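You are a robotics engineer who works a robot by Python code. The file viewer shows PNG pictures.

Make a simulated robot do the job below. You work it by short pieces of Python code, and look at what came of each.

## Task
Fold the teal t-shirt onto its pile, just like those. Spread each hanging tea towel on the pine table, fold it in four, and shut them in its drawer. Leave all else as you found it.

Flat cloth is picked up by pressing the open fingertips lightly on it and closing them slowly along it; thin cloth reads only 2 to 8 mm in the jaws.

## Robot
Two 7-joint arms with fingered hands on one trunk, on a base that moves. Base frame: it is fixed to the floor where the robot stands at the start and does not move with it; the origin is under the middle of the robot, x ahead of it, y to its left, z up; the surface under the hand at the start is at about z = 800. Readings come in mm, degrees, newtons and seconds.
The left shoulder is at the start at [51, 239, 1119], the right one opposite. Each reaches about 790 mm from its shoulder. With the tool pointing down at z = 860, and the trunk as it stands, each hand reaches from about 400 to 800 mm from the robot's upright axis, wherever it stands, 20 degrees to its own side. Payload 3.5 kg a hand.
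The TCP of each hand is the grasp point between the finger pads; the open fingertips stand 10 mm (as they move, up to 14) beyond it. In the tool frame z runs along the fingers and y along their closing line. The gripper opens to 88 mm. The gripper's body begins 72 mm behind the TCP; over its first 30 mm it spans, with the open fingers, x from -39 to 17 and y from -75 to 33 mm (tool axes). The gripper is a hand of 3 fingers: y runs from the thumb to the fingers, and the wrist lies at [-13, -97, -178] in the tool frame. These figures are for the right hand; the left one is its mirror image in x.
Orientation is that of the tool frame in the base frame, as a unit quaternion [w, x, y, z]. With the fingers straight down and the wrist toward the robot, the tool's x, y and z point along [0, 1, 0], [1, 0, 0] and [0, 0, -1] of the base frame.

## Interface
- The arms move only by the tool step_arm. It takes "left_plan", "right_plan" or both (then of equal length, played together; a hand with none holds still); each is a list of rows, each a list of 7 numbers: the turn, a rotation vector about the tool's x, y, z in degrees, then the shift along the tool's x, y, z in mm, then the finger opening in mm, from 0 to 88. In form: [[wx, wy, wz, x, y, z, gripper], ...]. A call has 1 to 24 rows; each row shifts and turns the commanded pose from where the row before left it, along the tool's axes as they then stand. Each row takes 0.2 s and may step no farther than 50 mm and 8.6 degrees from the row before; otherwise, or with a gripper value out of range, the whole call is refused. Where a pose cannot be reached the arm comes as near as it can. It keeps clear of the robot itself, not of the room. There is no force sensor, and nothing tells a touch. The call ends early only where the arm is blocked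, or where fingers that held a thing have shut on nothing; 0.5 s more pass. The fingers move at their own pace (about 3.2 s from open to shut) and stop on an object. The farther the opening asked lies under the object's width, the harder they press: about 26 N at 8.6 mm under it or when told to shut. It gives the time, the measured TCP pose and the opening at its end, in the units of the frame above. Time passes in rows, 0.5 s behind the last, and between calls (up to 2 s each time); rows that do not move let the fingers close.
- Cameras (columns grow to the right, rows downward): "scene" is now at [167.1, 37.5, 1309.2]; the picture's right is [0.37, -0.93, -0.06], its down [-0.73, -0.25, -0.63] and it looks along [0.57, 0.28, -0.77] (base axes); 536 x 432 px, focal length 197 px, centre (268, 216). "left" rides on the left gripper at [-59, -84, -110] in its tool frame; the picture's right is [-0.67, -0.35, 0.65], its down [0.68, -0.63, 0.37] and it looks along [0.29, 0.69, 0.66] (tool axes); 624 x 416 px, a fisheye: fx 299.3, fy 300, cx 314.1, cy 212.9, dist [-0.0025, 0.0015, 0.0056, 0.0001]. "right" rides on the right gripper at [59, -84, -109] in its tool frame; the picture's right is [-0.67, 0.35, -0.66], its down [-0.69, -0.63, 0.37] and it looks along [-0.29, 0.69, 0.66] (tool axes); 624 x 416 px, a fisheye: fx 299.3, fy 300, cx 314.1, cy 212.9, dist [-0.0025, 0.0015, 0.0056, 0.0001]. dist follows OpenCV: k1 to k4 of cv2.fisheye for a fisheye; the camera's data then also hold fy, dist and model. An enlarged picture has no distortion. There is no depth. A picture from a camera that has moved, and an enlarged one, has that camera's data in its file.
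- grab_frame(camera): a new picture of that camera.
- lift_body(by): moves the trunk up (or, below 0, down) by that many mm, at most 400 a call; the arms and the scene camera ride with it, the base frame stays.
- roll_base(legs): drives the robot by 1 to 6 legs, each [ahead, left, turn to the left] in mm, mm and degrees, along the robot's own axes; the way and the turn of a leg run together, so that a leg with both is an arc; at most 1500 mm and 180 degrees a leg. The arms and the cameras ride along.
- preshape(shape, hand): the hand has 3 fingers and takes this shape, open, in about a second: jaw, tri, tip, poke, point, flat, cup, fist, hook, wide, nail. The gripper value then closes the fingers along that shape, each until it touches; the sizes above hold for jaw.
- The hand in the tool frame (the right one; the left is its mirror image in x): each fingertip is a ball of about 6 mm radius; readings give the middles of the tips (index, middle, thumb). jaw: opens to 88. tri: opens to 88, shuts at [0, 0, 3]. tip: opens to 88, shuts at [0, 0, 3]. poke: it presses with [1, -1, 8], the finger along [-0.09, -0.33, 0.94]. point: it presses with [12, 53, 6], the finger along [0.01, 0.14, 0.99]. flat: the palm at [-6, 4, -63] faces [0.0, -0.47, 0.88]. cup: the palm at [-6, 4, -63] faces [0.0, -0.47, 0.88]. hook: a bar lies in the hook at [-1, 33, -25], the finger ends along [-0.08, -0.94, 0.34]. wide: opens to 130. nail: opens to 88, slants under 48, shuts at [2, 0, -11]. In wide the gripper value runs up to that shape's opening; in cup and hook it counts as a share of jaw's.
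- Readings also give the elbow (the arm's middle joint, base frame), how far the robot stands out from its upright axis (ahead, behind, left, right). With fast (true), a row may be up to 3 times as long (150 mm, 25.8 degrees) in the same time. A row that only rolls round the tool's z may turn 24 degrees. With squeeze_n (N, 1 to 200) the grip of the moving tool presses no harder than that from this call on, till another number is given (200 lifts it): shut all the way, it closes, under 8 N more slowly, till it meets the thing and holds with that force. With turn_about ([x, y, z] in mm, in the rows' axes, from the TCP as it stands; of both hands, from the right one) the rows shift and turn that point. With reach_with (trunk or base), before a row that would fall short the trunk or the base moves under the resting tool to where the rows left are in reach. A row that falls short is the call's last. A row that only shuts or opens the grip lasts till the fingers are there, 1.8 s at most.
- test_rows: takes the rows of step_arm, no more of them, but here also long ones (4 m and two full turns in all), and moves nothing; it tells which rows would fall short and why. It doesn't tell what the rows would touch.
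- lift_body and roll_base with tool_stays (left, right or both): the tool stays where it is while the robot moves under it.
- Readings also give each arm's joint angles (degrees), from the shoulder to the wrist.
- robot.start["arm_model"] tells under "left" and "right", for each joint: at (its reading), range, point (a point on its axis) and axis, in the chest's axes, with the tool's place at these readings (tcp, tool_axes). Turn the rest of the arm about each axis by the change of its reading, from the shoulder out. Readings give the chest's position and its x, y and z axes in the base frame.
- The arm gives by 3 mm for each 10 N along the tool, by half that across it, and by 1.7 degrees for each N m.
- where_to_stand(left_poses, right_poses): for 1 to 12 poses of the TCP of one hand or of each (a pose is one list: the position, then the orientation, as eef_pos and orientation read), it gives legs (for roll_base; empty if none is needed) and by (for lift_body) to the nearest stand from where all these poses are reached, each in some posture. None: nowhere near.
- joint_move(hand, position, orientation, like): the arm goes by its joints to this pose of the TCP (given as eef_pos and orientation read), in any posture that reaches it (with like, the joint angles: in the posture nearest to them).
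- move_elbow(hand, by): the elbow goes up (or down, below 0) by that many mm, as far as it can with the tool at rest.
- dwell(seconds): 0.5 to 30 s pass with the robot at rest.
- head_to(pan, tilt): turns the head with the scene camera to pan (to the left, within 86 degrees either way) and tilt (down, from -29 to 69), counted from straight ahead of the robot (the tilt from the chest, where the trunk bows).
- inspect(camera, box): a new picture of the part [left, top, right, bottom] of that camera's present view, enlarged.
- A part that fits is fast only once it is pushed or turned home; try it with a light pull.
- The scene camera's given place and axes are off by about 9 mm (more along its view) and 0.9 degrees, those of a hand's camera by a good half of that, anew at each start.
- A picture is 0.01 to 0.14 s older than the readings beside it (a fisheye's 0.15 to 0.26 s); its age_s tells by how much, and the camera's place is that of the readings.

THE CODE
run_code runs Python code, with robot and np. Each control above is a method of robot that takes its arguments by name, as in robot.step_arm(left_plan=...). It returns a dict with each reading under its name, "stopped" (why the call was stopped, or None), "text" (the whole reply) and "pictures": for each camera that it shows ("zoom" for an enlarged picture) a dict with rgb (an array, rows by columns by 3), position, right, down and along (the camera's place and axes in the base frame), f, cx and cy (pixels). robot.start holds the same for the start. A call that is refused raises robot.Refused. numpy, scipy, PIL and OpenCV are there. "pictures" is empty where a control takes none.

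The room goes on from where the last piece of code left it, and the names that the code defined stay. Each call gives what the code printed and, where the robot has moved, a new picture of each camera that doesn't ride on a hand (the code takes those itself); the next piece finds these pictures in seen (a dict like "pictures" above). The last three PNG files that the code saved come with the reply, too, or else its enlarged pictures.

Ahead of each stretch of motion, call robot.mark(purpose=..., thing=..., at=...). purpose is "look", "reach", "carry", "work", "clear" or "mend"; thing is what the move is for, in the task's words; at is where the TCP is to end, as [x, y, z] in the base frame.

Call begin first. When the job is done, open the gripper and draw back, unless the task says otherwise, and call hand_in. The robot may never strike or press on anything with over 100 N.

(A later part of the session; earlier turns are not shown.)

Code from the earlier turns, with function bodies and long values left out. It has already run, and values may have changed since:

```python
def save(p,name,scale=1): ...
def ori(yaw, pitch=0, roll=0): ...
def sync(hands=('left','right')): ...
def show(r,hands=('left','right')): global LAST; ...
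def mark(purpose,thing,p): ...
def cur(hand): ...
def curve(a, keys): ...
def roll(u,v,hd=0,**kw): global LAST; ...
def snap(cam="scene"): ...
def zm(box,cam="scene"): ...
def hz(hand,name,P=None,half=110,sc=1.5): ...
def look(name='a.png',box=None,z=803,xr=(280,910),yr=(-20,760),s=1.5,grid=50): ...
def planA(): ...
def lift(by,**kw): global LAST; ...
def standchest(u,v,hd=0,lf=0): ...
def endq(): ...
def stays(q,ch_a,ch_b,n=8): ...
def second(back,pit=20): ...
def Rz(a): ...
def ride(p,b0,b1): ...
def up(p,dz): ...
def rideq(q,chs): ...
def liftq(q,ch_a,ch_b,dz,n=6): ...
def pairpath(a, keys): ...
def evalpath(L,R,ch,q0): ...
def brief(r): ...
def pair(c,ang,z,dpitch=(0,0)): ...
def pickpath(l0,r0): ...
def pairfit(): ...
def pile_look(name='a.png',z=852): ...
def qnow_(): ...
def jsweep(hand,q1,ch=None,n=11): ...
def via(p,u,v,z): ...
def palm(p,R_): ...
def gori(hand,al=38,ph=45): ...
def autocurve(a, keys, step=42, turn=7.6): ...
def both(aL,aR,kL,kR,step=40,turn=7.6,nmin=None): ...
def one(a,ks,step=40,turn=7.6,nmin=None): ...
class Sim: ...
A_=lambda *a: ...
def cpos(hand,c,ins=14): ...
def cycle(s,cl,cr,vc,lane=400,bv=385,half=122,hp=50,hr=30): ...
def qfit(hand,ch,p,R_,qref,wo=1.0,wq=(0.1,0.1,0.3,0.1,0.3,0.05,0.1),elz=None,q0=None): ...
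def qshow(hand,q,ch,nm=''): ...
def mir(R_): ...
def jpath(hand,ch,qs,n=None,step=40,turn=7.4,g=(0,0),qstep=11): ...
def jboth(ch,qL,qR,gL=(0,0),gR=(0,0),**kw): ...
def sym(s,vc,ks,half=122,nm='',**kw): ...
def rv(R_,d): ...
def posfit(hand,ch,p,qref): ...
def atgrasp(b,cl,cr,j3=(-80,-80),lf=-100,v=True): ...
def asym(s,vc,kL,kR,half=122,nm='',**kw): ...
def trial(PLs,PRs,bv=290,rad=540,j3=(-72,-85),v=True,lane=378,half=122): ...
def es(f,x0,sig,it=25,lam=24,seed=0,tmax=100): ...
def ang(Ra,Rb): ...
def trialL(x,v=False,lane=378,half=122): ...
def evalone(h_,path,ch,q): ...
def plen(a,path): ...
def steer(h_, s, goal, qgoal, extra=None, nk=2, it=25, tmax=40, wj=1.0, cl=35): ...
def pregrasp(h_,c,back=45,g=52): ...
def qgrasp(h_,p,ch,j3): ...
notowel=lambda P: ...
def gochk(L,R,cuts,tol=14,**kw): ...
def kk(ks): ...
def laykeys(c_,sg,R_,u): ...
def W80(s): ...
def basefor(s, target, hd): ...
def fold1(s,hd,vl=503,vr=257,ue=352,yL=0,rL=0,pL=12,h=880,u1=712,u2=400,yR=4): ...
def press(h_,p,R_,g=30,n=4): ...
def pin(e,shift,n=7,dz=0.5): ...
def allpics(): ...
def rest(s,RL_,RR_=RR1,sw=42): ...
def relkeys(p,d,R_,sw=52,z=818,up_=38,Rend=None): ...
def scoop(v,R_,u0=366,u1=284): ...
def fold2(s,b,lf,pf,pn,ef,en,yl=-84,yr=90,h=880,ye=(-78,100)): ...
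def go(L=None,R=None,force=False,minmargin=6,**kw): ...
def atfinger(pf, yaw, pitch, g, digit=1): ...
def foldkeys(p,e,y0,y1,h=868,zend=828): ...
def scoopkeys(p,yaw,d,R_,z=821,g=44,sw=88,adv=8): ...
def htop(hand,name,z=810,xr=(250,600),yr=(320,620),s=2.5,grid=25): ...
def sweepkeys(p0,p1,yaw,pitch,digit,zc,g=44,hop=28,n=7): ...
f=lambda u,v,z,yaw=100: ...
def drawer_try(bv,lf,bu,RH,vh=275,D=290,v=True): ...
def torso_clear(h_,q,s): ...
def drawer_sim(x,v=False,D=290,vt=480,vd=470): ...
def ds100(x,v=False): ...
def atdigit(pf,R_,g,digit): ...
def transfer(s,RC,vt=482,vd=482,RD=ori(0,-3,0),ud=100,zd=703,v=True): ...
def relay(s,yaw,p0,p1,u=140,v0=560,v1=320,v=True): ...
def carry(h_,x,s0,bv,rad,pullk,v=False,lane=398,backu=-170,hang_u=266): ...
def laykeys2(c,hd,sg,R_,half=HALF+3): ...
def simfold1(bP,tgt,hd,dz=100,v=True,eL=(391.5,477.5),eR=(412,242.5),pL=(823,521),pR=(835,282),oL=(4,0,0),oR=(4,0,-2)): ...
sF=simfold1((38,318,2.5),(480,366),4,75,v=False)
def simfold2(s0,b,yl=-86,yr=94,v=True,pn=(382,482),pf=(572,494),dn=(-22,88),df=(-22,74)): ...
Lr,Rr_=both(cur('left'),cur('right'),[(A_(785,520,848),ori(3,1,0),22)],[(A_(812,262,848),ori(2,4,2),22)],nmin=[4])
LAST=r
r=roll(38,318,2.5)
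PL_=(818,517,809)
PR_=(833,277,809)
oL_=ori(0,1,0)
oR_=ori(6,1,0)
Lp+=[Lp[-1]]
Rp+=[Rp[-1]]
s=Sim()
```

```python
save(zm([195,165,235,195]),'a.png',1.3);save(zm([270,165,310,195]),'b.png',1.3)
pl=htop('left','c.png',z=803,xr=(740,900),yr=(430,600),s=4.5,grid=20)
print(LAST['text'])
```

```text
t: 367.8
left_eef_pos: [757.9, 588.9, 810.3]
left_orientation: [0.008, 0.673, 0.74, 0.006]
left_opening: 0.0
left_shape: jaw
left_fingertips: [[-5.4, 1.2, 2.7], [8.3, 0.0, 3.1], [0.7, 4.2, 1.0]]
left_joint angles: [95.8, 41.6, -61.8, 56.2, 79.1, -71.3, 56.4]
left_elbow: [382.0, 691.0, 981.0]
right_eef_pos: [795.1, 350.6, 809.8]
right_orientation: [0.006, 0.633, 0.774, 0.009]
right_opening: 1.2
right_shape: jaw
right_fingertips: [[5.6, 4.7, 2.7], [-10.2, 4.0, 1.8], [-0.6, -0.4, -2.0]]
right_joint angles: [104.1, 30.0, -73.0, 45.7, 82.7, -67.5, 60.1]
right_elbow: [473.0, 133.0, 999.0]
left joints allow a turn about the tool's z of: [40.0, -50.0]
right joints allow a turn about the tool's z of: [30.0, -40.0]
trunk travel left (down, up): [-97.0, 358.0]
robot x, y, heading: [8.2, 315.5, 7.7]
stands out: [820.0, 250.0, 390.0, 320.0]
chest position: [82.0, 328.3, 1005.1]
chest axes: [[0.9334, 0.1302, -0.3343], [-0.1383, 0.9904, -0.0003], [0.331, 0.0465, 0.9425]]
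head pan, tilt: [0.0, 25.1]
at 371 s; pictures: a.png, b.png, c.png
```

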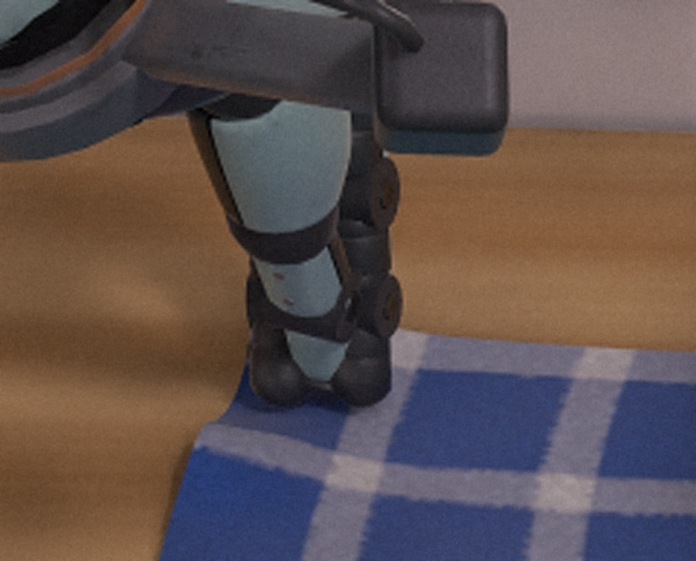

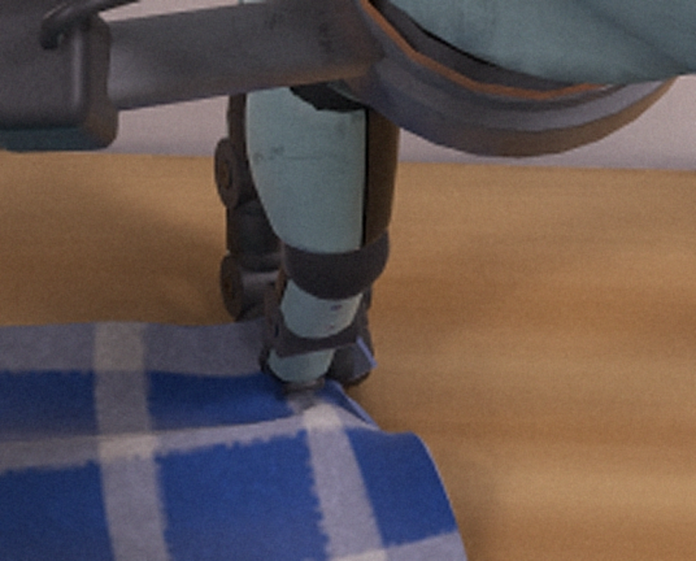

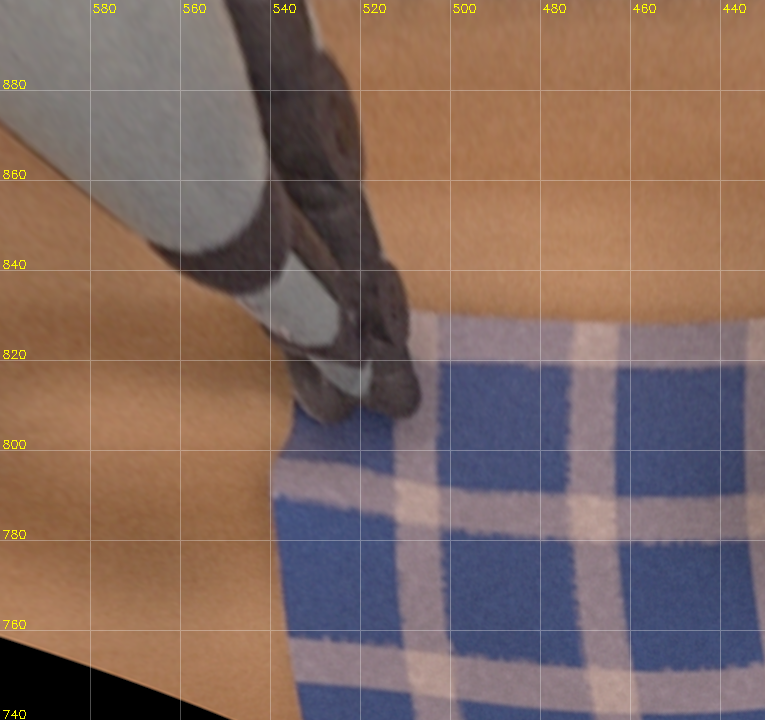

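```python
mark('mend','blue tea towel: far left corner, missed pinch',(806,517,809))
Lp=curve(cur('left'),[(2,A_(808,517,820),ori(0,2,0),0),(5,A_(806,517,821),ori(0,2,0),28)])
go(Lp,None);print(LAST['left_fingertips'])
pl=htop('left','c.png',z=803,xr=(740,900),yr=(430,600),s=4.5,grid=20)
```

```text
t 373.9 stopped None | base [ 37. 313.] 2.4 chest [ 112.  319. 1005.] tilt 19.5
  left [805.8 516.3 821.2] ypr [ 0.1  1.9 -0.1] open 26.6 elbow [442. 659. 985.] q [96, 43, -62, 59, 79, -72, 58] ('err', array([-0.2, -0.7,  0.2]))
  right [823.3 276.  809.9] ypr [ 6.1  1.2 -0. ] open 0.0 elbow [483.  88. 999.] q [104, 30, -73, 46, 83, -68, 60] ('err', array([-0.7, -0. ,  0.4]))
  >> ["left joints allow a turn about the tool's z of: [50.0, -60.0]"]
[[-4.9, 19.7, 2.9], [10.1, 20.0, 3.3], [-0.4, -19.6, 3.2]]
at 374 s; pictures: scene, c.png
```

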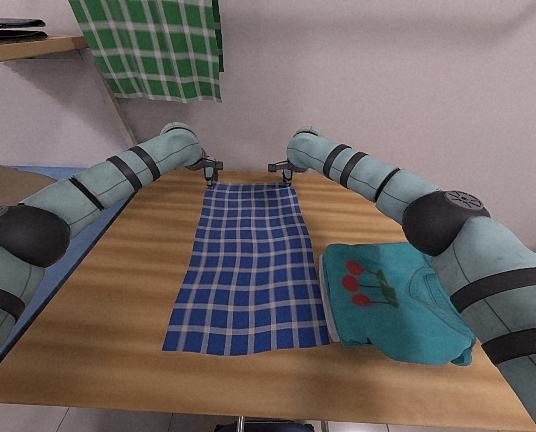

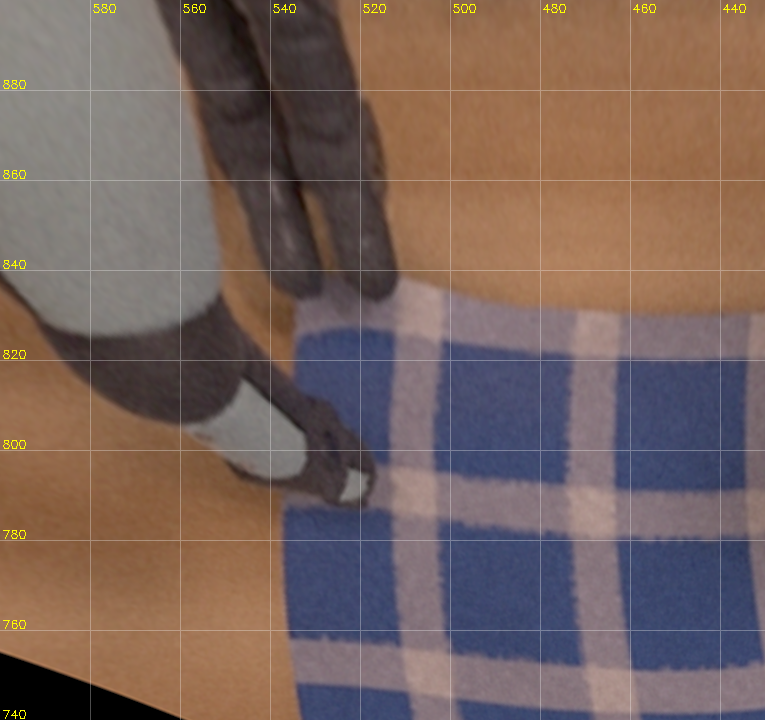

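```python
o_=ori(-2,0.5,0)
Lp=curve(cur('left'),[(2,A_(818,517,824),o_,34),(3,A_(818,517,809),o_,34)])
go(Lp,None);print(LAST['left_fingertips'])
zL=hz('left','a.png',half=60,sc=1.1);save(zm([195,165,235,195]),'b.png',1.3)
pl=htop('left','c.png',z=803,xr=(740,900),yr=(430,600),s=4.5,grid=20)
```

```text
t 375.3 stopped None | base [ 37. 313.] 2.4 chest [ 111.  319. 1005.] tilt 19.5
  left [817.6 515.6 810.9] ypr [-1.8  0.8 -0.2] open 34.3 elbow [448. 640. 981.] q [96, 39, -60, 50, 81, -70, 50] ('err', array([-0.4, -1.4,  1.9]))
  right [822.9 275.8 810. ] ypr [6.1 1.3 0. ] open 0.0 elbow [483.  88. 999.] q [104, 30, -73, 46, 83, -68, 60] ('err', array([-1.2, -0.3,  0.5]))
  >> ["left joints allow a turn about the tool's z of: [30.0, -50.0]"]
[[-4.9, 23.0, 3.1], [10.3, 22.3, 2.7], [0.0, -23.0, 2.0]]
at 375 s; pictures: scene, a.png, b.png, c.png
```

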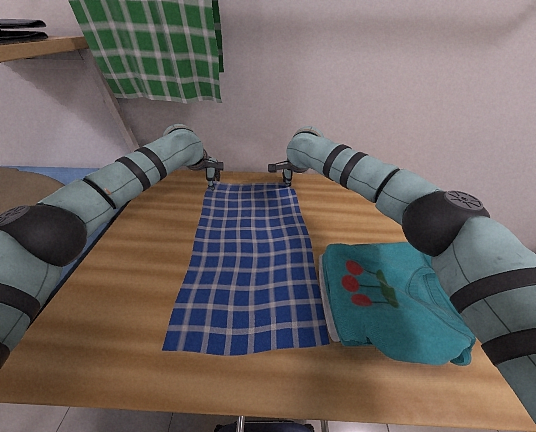

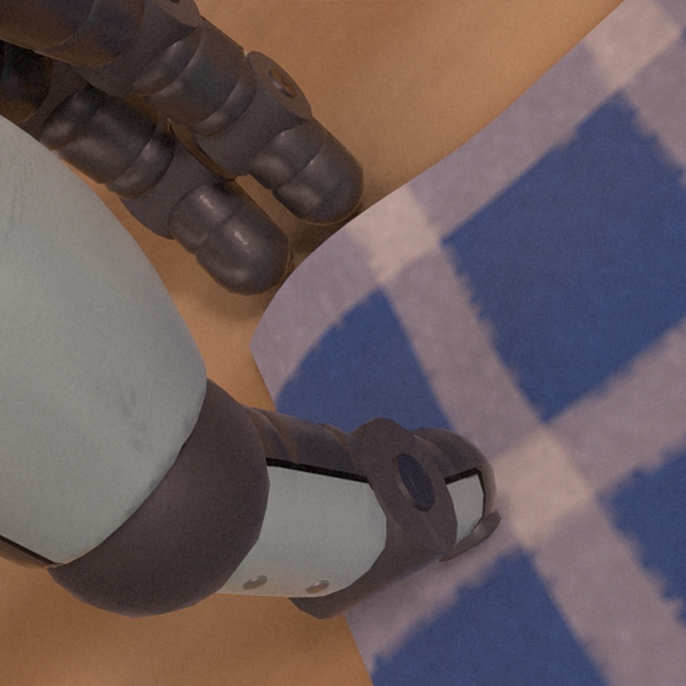

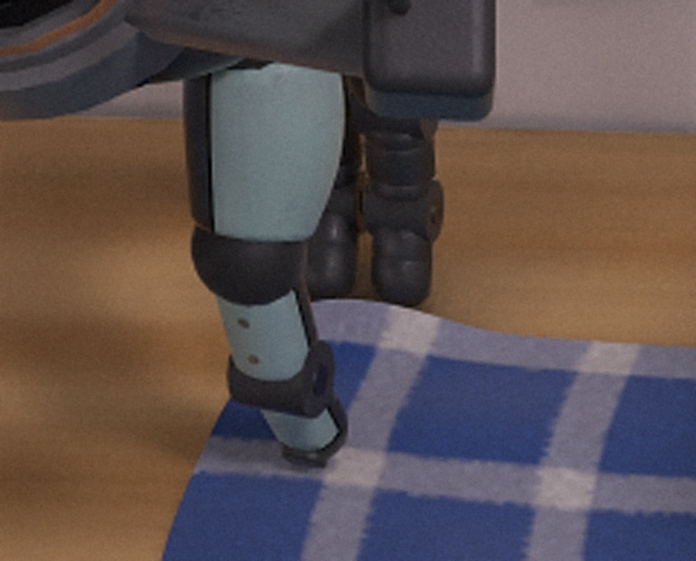

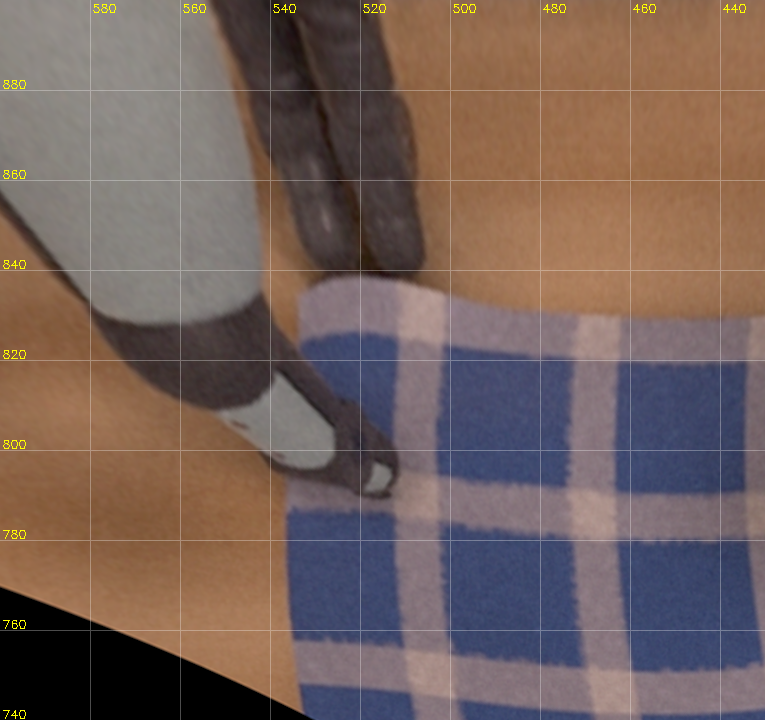

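```python
Lp=pin(cur('left'),-12,n=8,dz=0.7);Lp+=[Lp[-1]]
go(Lp,None);print(LAST['left_fingertips'])
zL=hz('left','a.png',half=60,sc=1.1);save(zm([195,165,235,195]),'b.png',1.3)
```

```text
t 377.7 stopped None | base [ 37. 313.] 2.4 chest [ 112.  319. 1005.] tilt 19.5
  left [805.8 517.  810.2] ypr [-2.2  0.5  0.1] open 2.2 elbow [442. 655. 979.] q [95, 42, -61, 56, 80, -72, 53] ('err', array([-0.2, -0.4,  0.5]))
  right [823.2 276.  809.9] ypr [ 6.1  1.2 -0. ] open 0.0 elbow [483.  88. 999.] q [104, 30, -73, 46, 83, -68, 60] ('err', array([-0.8, -0. ,  0.4]))
  >> ["left joints allow a turn about the tool's z of: [40.0, -50.0]"]
[[-5.4, 4.9, 3.7], [9.5, 3.6, 0.7], [1.0, 1.4, -1.8]]
at 378 s; pictures: scene, a.png, b.png
```

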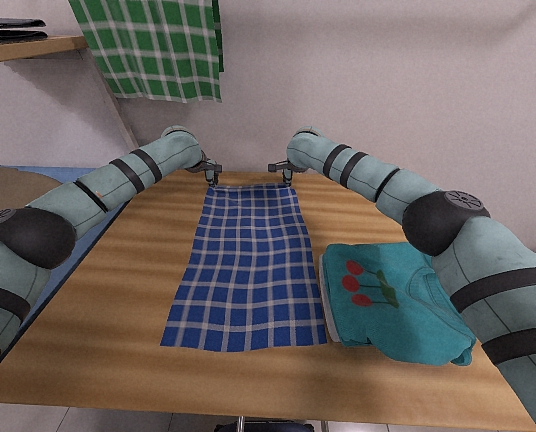

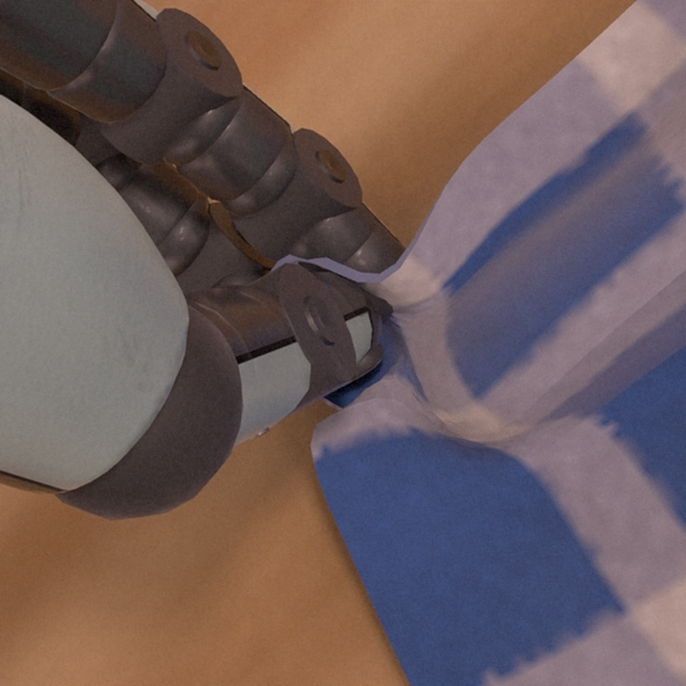

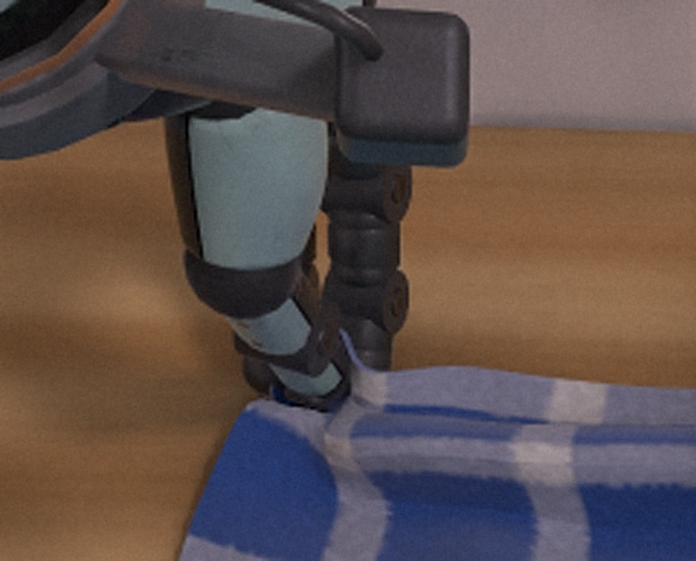

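```python
s=Sim()
kl=[(2,A_(802,517,835),ori(0,1,0),0),(3,A_(752,513,880),ori(2,4,0),0)];kr=[(2,A_(819,276,835),ori(5,2,0),0),(3,A_(770,273,880),ori(4,5,0),0)]
Lp=curve(cur('left'),kl);Rp=curve(cur('right'),kr);s.arms(Lp,Rp,'up');print(W80(s))
mark('work','blue tea towel: first fold',Rp[-1][0])
go(Lp,Rp)
q=look('a.png',xr=(250,900),yr=(150,650),s=1.6)
zL=hz('left','b.png',half=80,sc=1.0);zR=hz('right','c.png',half=80,sc=1.0)
```

```text
up[5]: err 0.0 margin 43 dq 10 clear (54, 'hump') aa 78 | l [96, 55, -61, 82, 82, -84, 75] el [425, 705, 1011] | r [108, 42, -75, 74, 82, -80, 83] el [480, 28, 1039]
{'hump': 54}
t 379.9 stopped None | base [ 37. 313.] 2.4 chest [ 112.  319. 1005.] tilt 19.6
  left [751.1 512.6 880.4] ypr [1.8 4.  0.3] open 1.2 elbow [ 420.  707. 1016.] q [98, 54, -62, 82, 82, -84, 76] ('err', array([-0.9, -0.4,  0.4]))
  right [768.7 272.1 879.4] ypr [ 4.3  5.  -0. ] open 0.0 elbow [ 474.   24. 1044.] q [109, 44, -75, 76, 83, -80, 83] ('err', array([-1.3, -0.9, -0.6]))
  >> ["left joints allow a turn about the tool's z of: [80.0, -90.0]", "right joints allow a turn about the tool's z of: [70.0, -80.0]"]
at 380 s; pictures: scene, a.png, b.png, c.png
```

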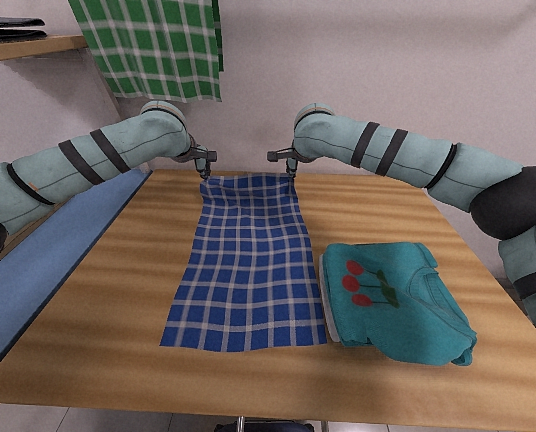

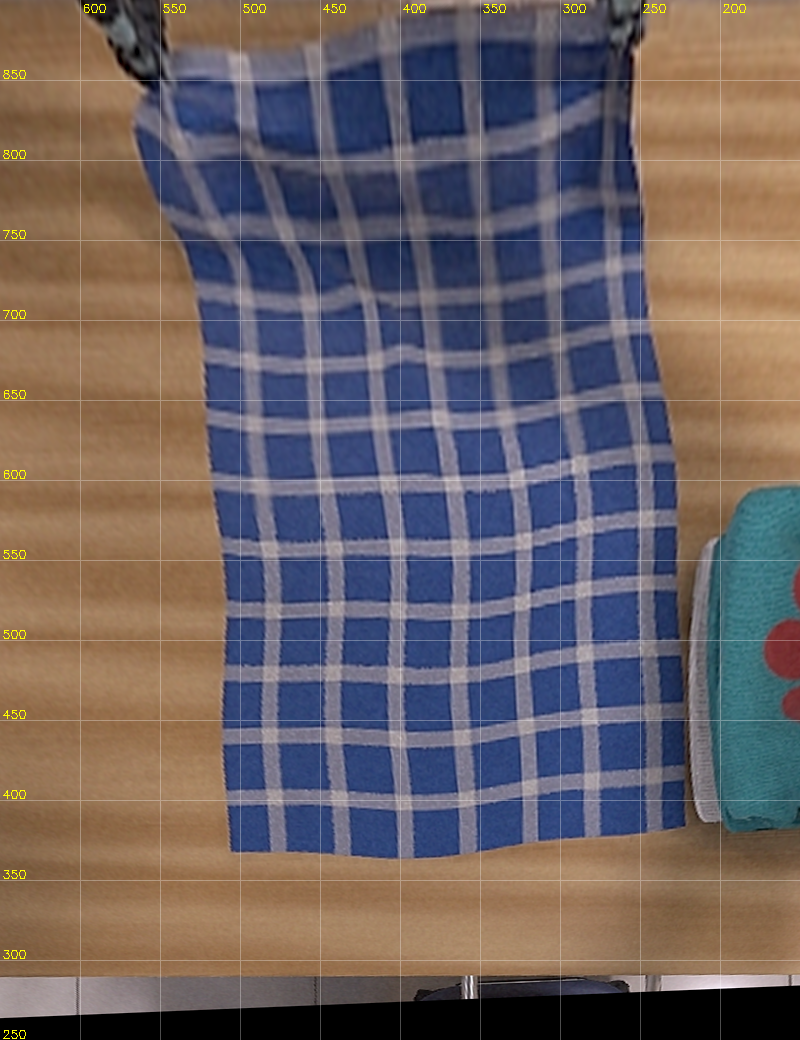

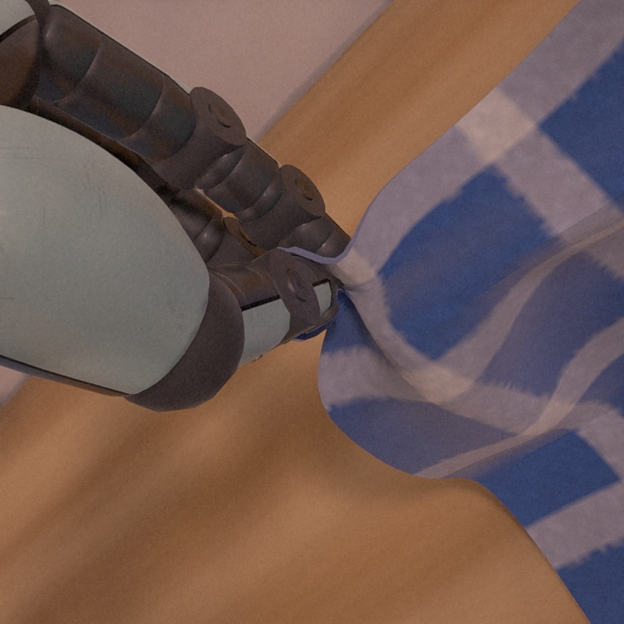

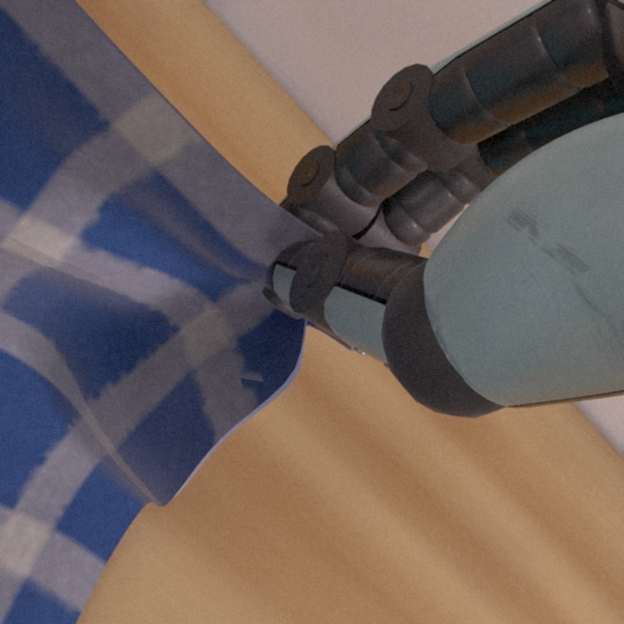

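```python
s=Sim();b=basefor(s,(478,369),2.4);print(b);s.body(b,nm='back')
s.keys([(A_(385,485,821),ori(3,0,0),0)],[(A_(398,244,821),ori(3,0,-2),0)],'down');print(W80(s))
mark('work','blue tea towel: first fold',(486,249,880))
r=roll(*b)
q=look('a.png',xr=(280,760),yr=(150,600),s=2)
p=snap();save(p,'b.png',2)
```

```text
[-245.69213714  289.39370346    2.4       ]
back: err 0.0 margin 61 dq 0 clear (68, 'upper', 'shelf') aa 999 | l [97, 55, -62, 82, 82, -83, 75] el [142, 682, 1014] | r [109, 42, -76, 74, 83, -79, 83] el [197, 4, 1042]
down[3]: err 0.0 margin 40 dq 8 clear (17, 'pile') aa 71 | l [90, 63, -65, 104, 80, -87, 92] el [113, 721, 999] | r [105, 48, -80, 96, 83, -88, 102] el [189, -30, 1032]
{'pile': 17, 'post2': 32, 'hump': 35}
t 382.4 stopped None | base [-244.  288.] 2.8 chest [-171.  294. 1005.] tilt 19.5
  left [467.6 488.2 881.8] ypr [1.9 4.2 0.3] open 1.2 elbow [ 138.  682. 1016.] q [98, 54, -62, 82, 82, -84, 76] ('err', array([0., 0., 0.]))
  right [485.5 247.9 880.9] ypr [ 4.3  5.1 -0. ] open 0.0 elbow [ 193.   -1. 1044.] q [109, 44, -75, 76, 83, -80, 83] ('err', array([0., 0., 0.]))
at 383 s; pictures: scene, a.png, b.png
```

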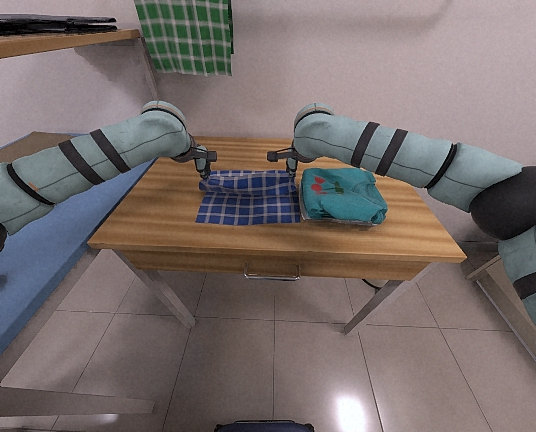

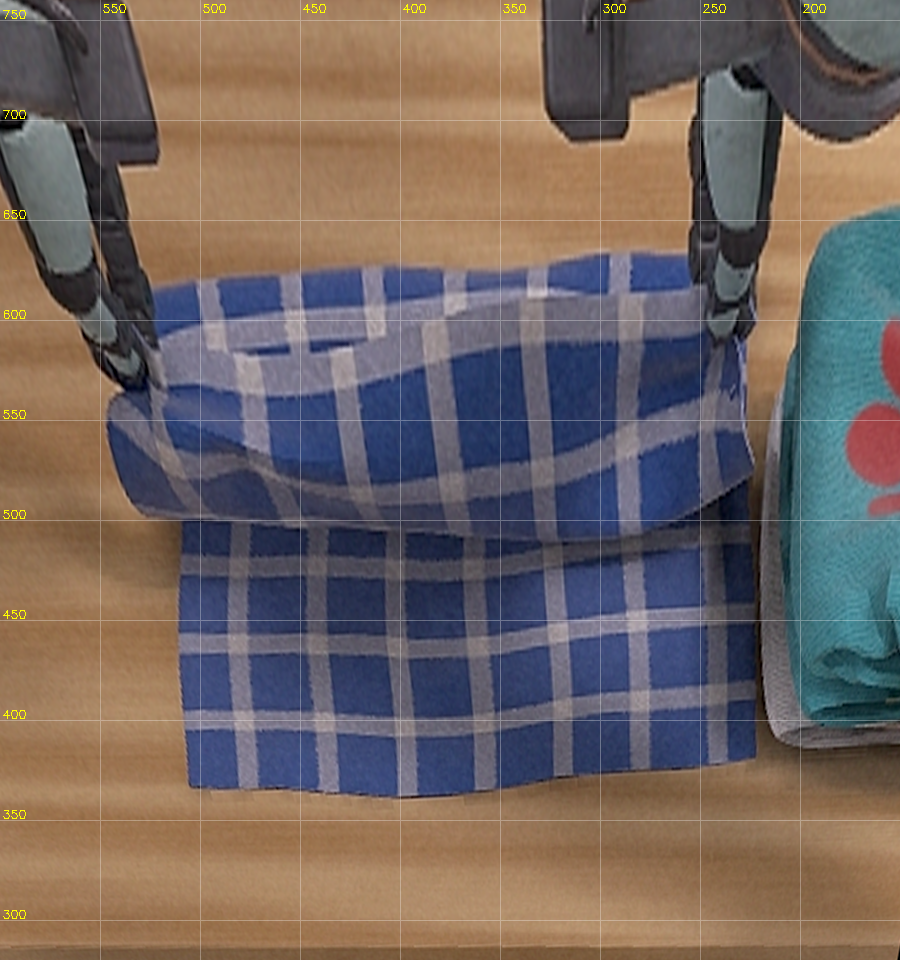

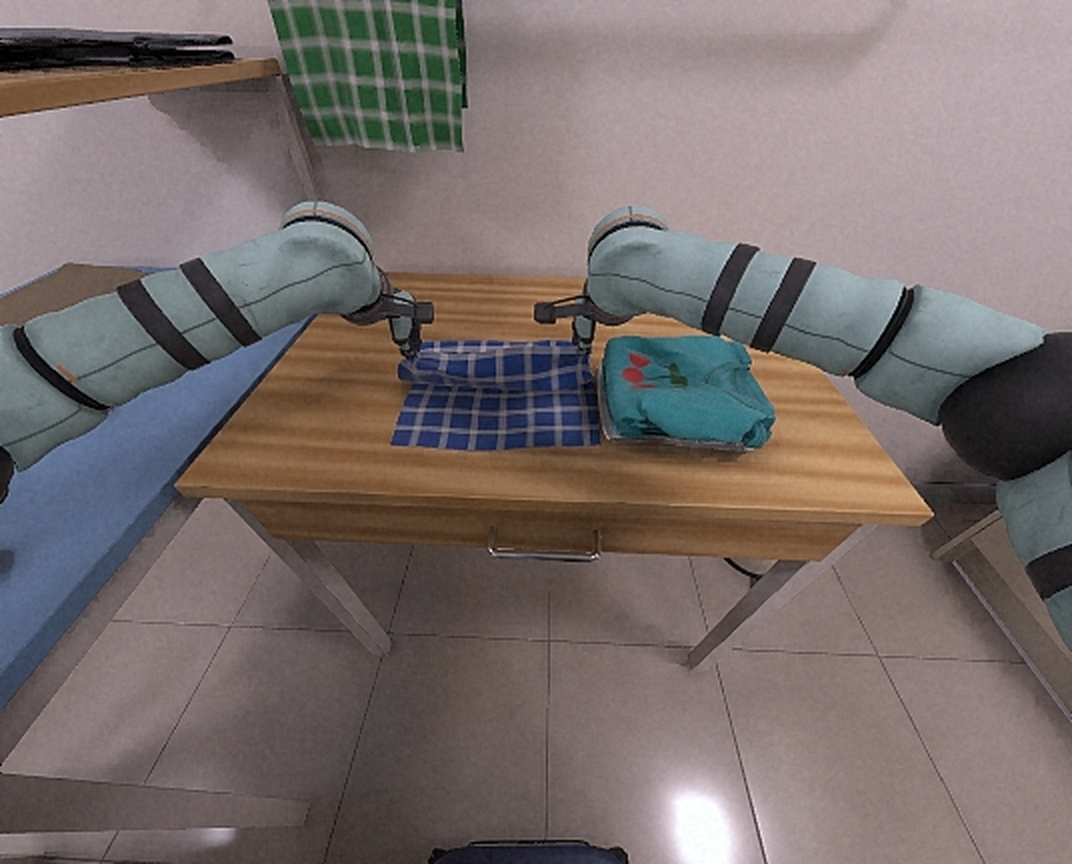

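```python
zL=hz('left','b.png',half=130,sc=1.1);zR=hz('right','c.png',half=130,sc=1.1)
for pt in (10,20,30):
    s=Sim();s.keys([(A_(420,486,868),ori(3,pt,0),0),(A_(383,485,824),ori(3,pt,0),0),(A_(350,484,824),ori(3,pt,0),24)],[(A_(434,245,868),ori(3,pt,-2),0),(A_(397,244,824),ori(3,pt,-2),0),(A_(364,243,824),ori(3,pt,-2),24)],'down');print(W80(s))
```

```text
down[5]: err 0.0 margin 25 dq 11 clear (6, 'post2') aa 72 | l [86, 68, -65, 119, 67, -89, 105] el [91, 745, 995] | r [105, 52, -83, 112, 72, -94, 119] el [186, -48, 1033]
{'pile': 19, 'post2': 6, 'flour': 57, 'hump': 32}
down[6]: err 0.0 margin 19 dq 10 clear (-3, 'post2') aa 72 | l [81, 68, -65, 125, 52, -90, 111] el [82, 751, 979] | r [101, 52, -84, 117, 60, -100, 128] el [185, -51, 1016]
{'pile': 21, 'post2': -3, 'flour': 50, 'hump': 31}
down[7]: err 0.0 margin 16 dq 11 clear (-9, 'post2') aa 72 | l [75, 67, -64, 128, 37, -92, 116] el [74, 755, 955] | r [96, 51, -83, 120, 48, -107, 134] el [184, -53, 990]
{'table': 53, 'pile': 20, 'post2': -9, 'white': 54, 'flour': 44, 'hump': 31}
at 383 s; pictures: b.png, c.png
```

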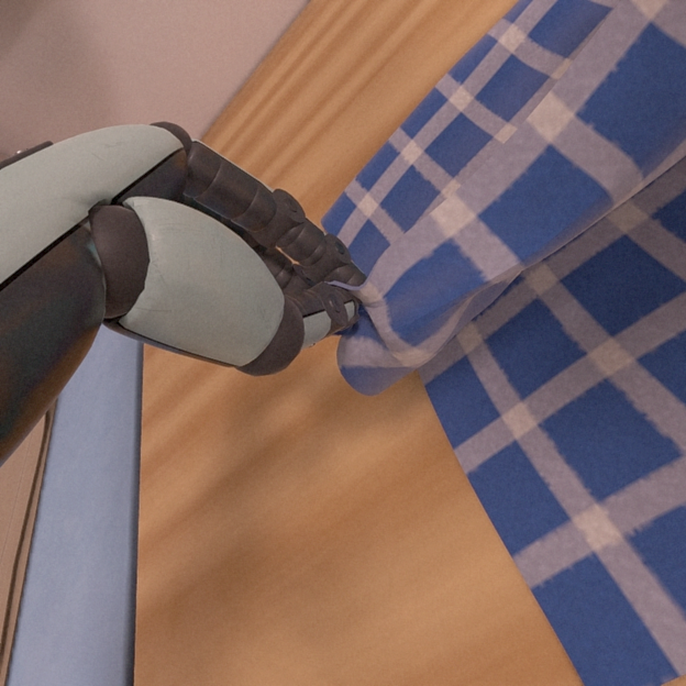

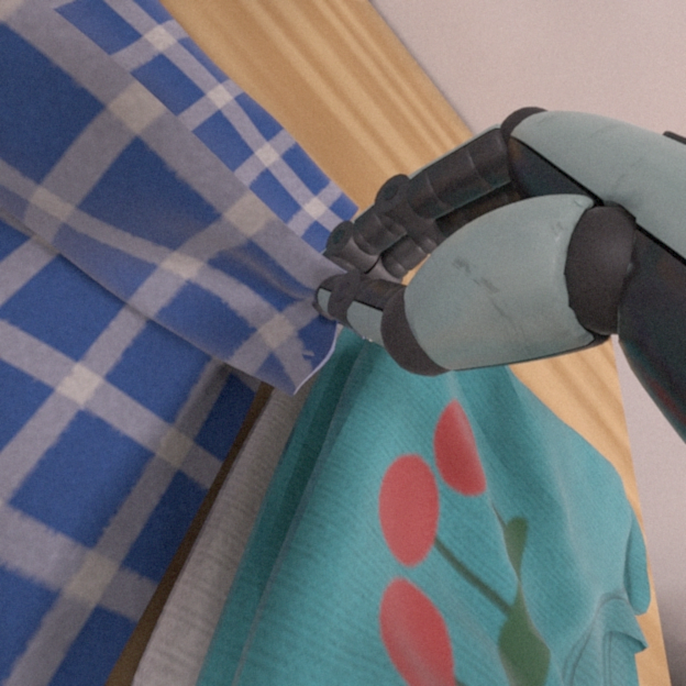

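```python
for pt,yw,rl in ((15,3,8),(15,3,-8),(15,12,8),(20,12,10),(20,18,12)):
    oL_=ori(yw,pt,rl);s=Sim();s.keys([(A_(420,486,868),oL_,0),(A_(383,485,824),oL_,0),(A_(358,484,824),oL_,24)],[(A_(434,245,868),ori(3,pt,-2),0),(A_(397,244,824),ori(3,pt,-2),0),(A_(372,243,824),ori(3,pt,-2),24)],str((pt,yw,rl)));print(W80(s))
```

```text
(15, 3, 8)[5]: err 0.0 margin 25 dq 13 clear (20, 'pile') aa 57 | l [89, 64, -70, 119, 63, -99, 110] el [107, 728, 994] | r [103, 52, -83, 113, 65, -95, 122] el [186, -49, 1026]
{'pile': 20, 'post2': 24, 'hump': 31}
(15, 3, -8)[5]: err 0.0 margin 23 dq 13 clear (-14, 'post2') aa 83 | l [79, 70, -60, 121, 57, -77, 104] el [71, 761, 980] | r [103, 52, -83, 113, 65, -95, 122] el [186, -49, 1026]
{'pile': 20, 'post2': -14, 'flour': 41, 'hump': 31}
(15, 12, 8)[6]: err 0.0 margin 27 dq 11 clear (20, 'pile') aa 42 | l [93, 60, -73, 117, 70, -110, 123] el [122, 710, 999] | r [103, 52, -83, 113, 65, -96, 122] el [186, -49, 1025]
{'pile': 20, 'post2': 43, 'hump': 31}
(20, 12, 10)[6]: err 0.0 margin 25 dq 13 clear (21, 'pile') aa 38 | l [92, 59, -74, 119, 66, -116, 127] el [124, 706, 991] | r [101, 52, -84, 116, 59, -98, 126] el [186, -50, 1016]
{'pile': 21, 'post2': 47, 'hump': 31}
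(20, 18, 12)[7]: err 0.0 margin 28 dq 12 clear (21, 'pile') aa 29 | l [95, 55, -77, 115, 74, -126, 137] el [138, 686, 996] | r [101, 52, -83, 116, 59, -98, 126] el [186, -51, 1015]
{'pile': 21, 'hump': 31}
at 383 s; pictures: none, as the robot has not moved
```

```python
oL_=ori(6,15,7);oR_=ori(3,15,-2)
Lp=curve(cur('left'),[(3,A_(418,486,870),ori(4,11,5),0),(3,A_(381,485,823),oL_,0)]);Rp=curve(cur('right'),[(3,A_(432,245,870),ori(3,12,-1),0),(3,A_(395,244,823),oR_,0)])
go(Lp,Rp)
q=look('a.png',xr=(300,660),yr=(190,560),s=2.5,z=806,grid=25)
zL=hz('left','b.png',half=110,sc=1.1);zR=hz('right','c.png',half=110,sc=1.1)
```

```text
t 385.4 stopped None | base [-244.  288.] 2.8 chest [-170.  294. 1005.] tilt 19.5
  left [382.7 484.9 821.3] ypr [ 6.  14.8  7.1] open 1.2 elbow [113. 718. 988.] q [90, 60, -69, 113, 64, -99, 109] ('err', array([ 1.7, -0.1, -1.7]))
  right [395.8 244.6 822.4] ypr [ 3.1 15.  -1.9] open 0.0 elbow [ 182.  -45. 1023.] q [103, 52, -82, 108, 64, -91, 117] ('err', array([ 0.8,  0.6, -0.6]))
  >> ["left joints allow a turn about the tool's z of: [300.0, -40.0]", "right joints allow a turn about the tool's z of: [40.0, -300.0]"]
at 385 s; pictures: scene, a.png, b.png, c.png
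```

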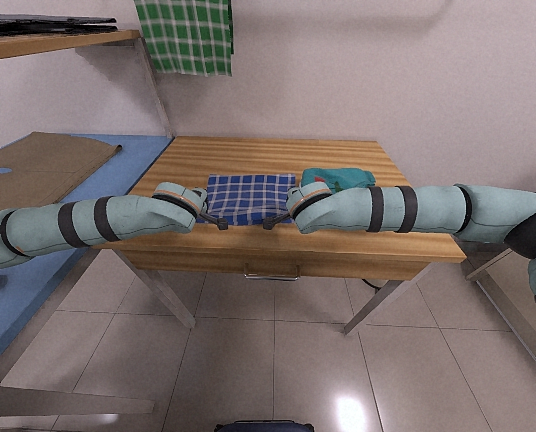

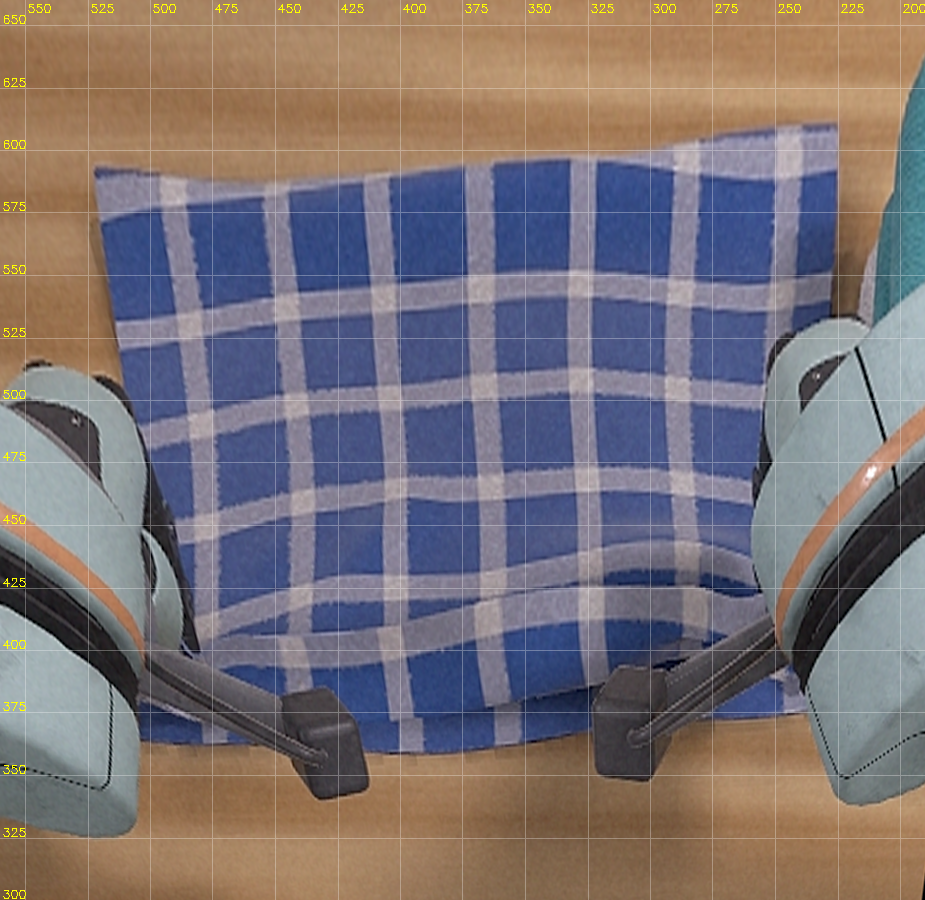

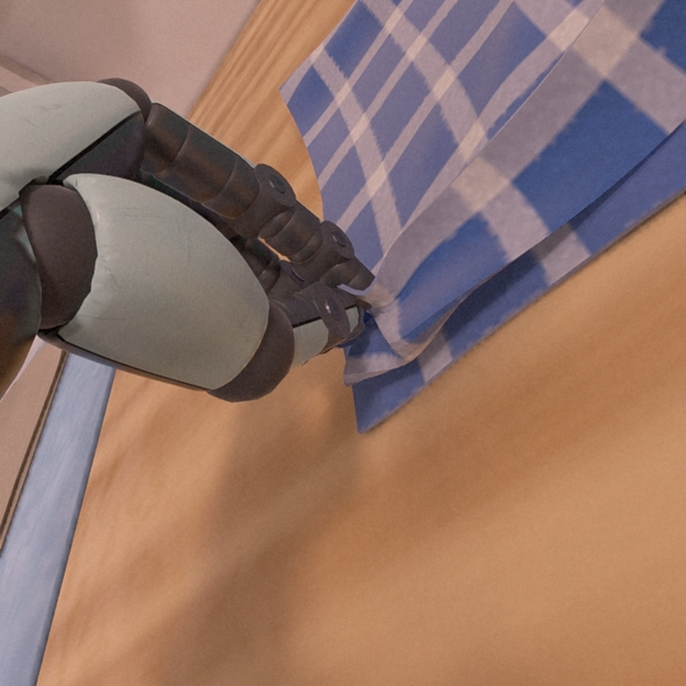

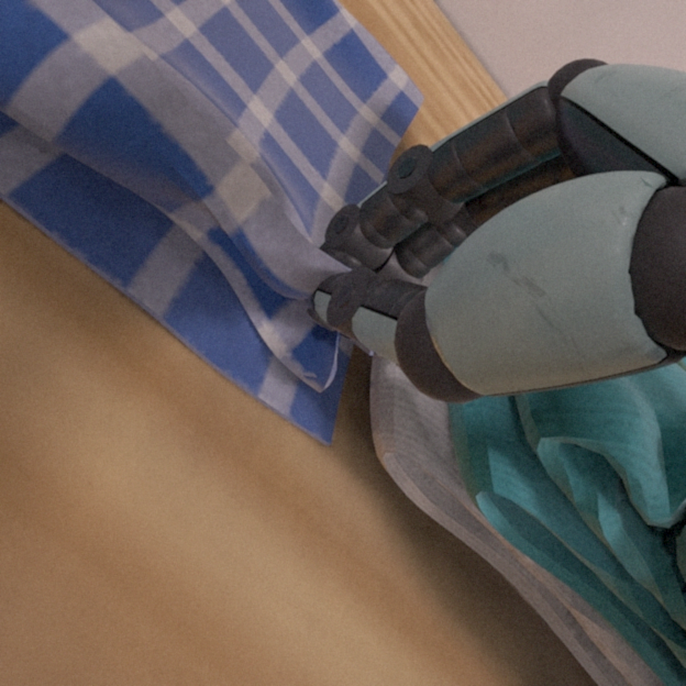

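```python
def kk2(ks,oL,oR): return [(A_(u-7,485+(u-400)*0.05,z),oL,0) for u,z in ks],[(A_(u+7,244+(u-400)*0.05,z),oR,0) for u,z in ks]
oL2=ori(6,20,7);oR2=ori(3,20,-2)
for top_ in ((520,985),(505,970)):
    s=Sim();kl,kr=kk2([(420,885),top_,(468,945),(432,885),(416,824)],oL2,oR2);s.keys(kl,kr,'relay');print(W80(s))
```

```text
relay[12]: err 0.0 margin 32 dq 11 clear (4, 'pile') aa 53 | l [88, 59, -69, 109, 55, -94, 108] el [120, 711, 981] | r [102, 49, -83, 104, 56, -88, 117] el [190, -39, 1015]
{'pile': 4, 'shelf': 56, 'post2': 38, 'hump': 27}
relay[12]: err 0.0 margin 32 dq 9 clear (4, 'pile') aa 53 | l [88, 59, -69, 109, 55, -94, 108] el [120, 711, 981] | r [102, 49, -83, 104, 56, -88, 117] el [190, -39, 1014]
{'pile': 4, 'shelf': 56, 'post2': 38, 'hump': 27}
at 385 s; pictures: none, as the robot has not moved
```

```python
ks=[(3,425,890),(3,530,990),(2,485,950),(2,447,892),(3,425,824)]
Lp=curve(cur('left'),[(n,A_(u-6.5,486+(u-425)*0.06,z),oL2,0) for n,u,z in ks]);Rp=curve(cur('right'),[(n,A_(u+6.5,247+(u-425)*0.06,z),oR2,0) for n,u,z in ks])
print(max(np.linalg.norm(np.array(a[0])-b[0]) for a,b in zip(Lp,Lp[1:])))
ks[1]=(4,530,990)
Lp=curve(cur('left'),[(n,A_(u-6.5,486+(u-425)*0.06,z),oL2,0) for n,u,z in ks]);Rp=curve(cur('right'),[(n,A_(u+6.5,247+(u-425)*0.06,z),oR2,0) for n,u,z in ks])
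mark('mend','blue tea towel: top layer laid too far',Rp[-1][0])
go(Lp,Rp)
q=look('a.png',xr=(300,660),yr=(190,560),s=2.5,z=806,grid=25)
zL=hz('left','b.png',half=110,sc=1.1);zR=hz('right','c.png',half=110,sc=1.1)
```

```text
62.83610661153346
t 389.3 stopped None | base [-244.  289.] 2.8 chest [-170.  294. 1004.] tilt 19.6
  left [419.8 486.3 822.5] ypr [ 5.8 20.   7.1] open 1.2 elbow [120. 708. 981.] q [90, 58, -70, 107, 55, -93, 107] ('err', array([ 1.3,  0.3, -1.5]))
  right [433.8 247.  822.6] ypr [ 2.8 20.1 -1.9] open 0.0 elbow [ 186.  -35. 1012.] q [102, 49, -82, 102, 56, -86, 114] ('err', array([ 2.3, -0. , -1.4]))
  >> ["left joints allow a turn about the tool's z of: [290.0, -50.0]", "right joints allow a turn about the tool's z of: [50.0, -50.0]"]
at 389 s; pictures: scene, a.png, b.png, c.png
```

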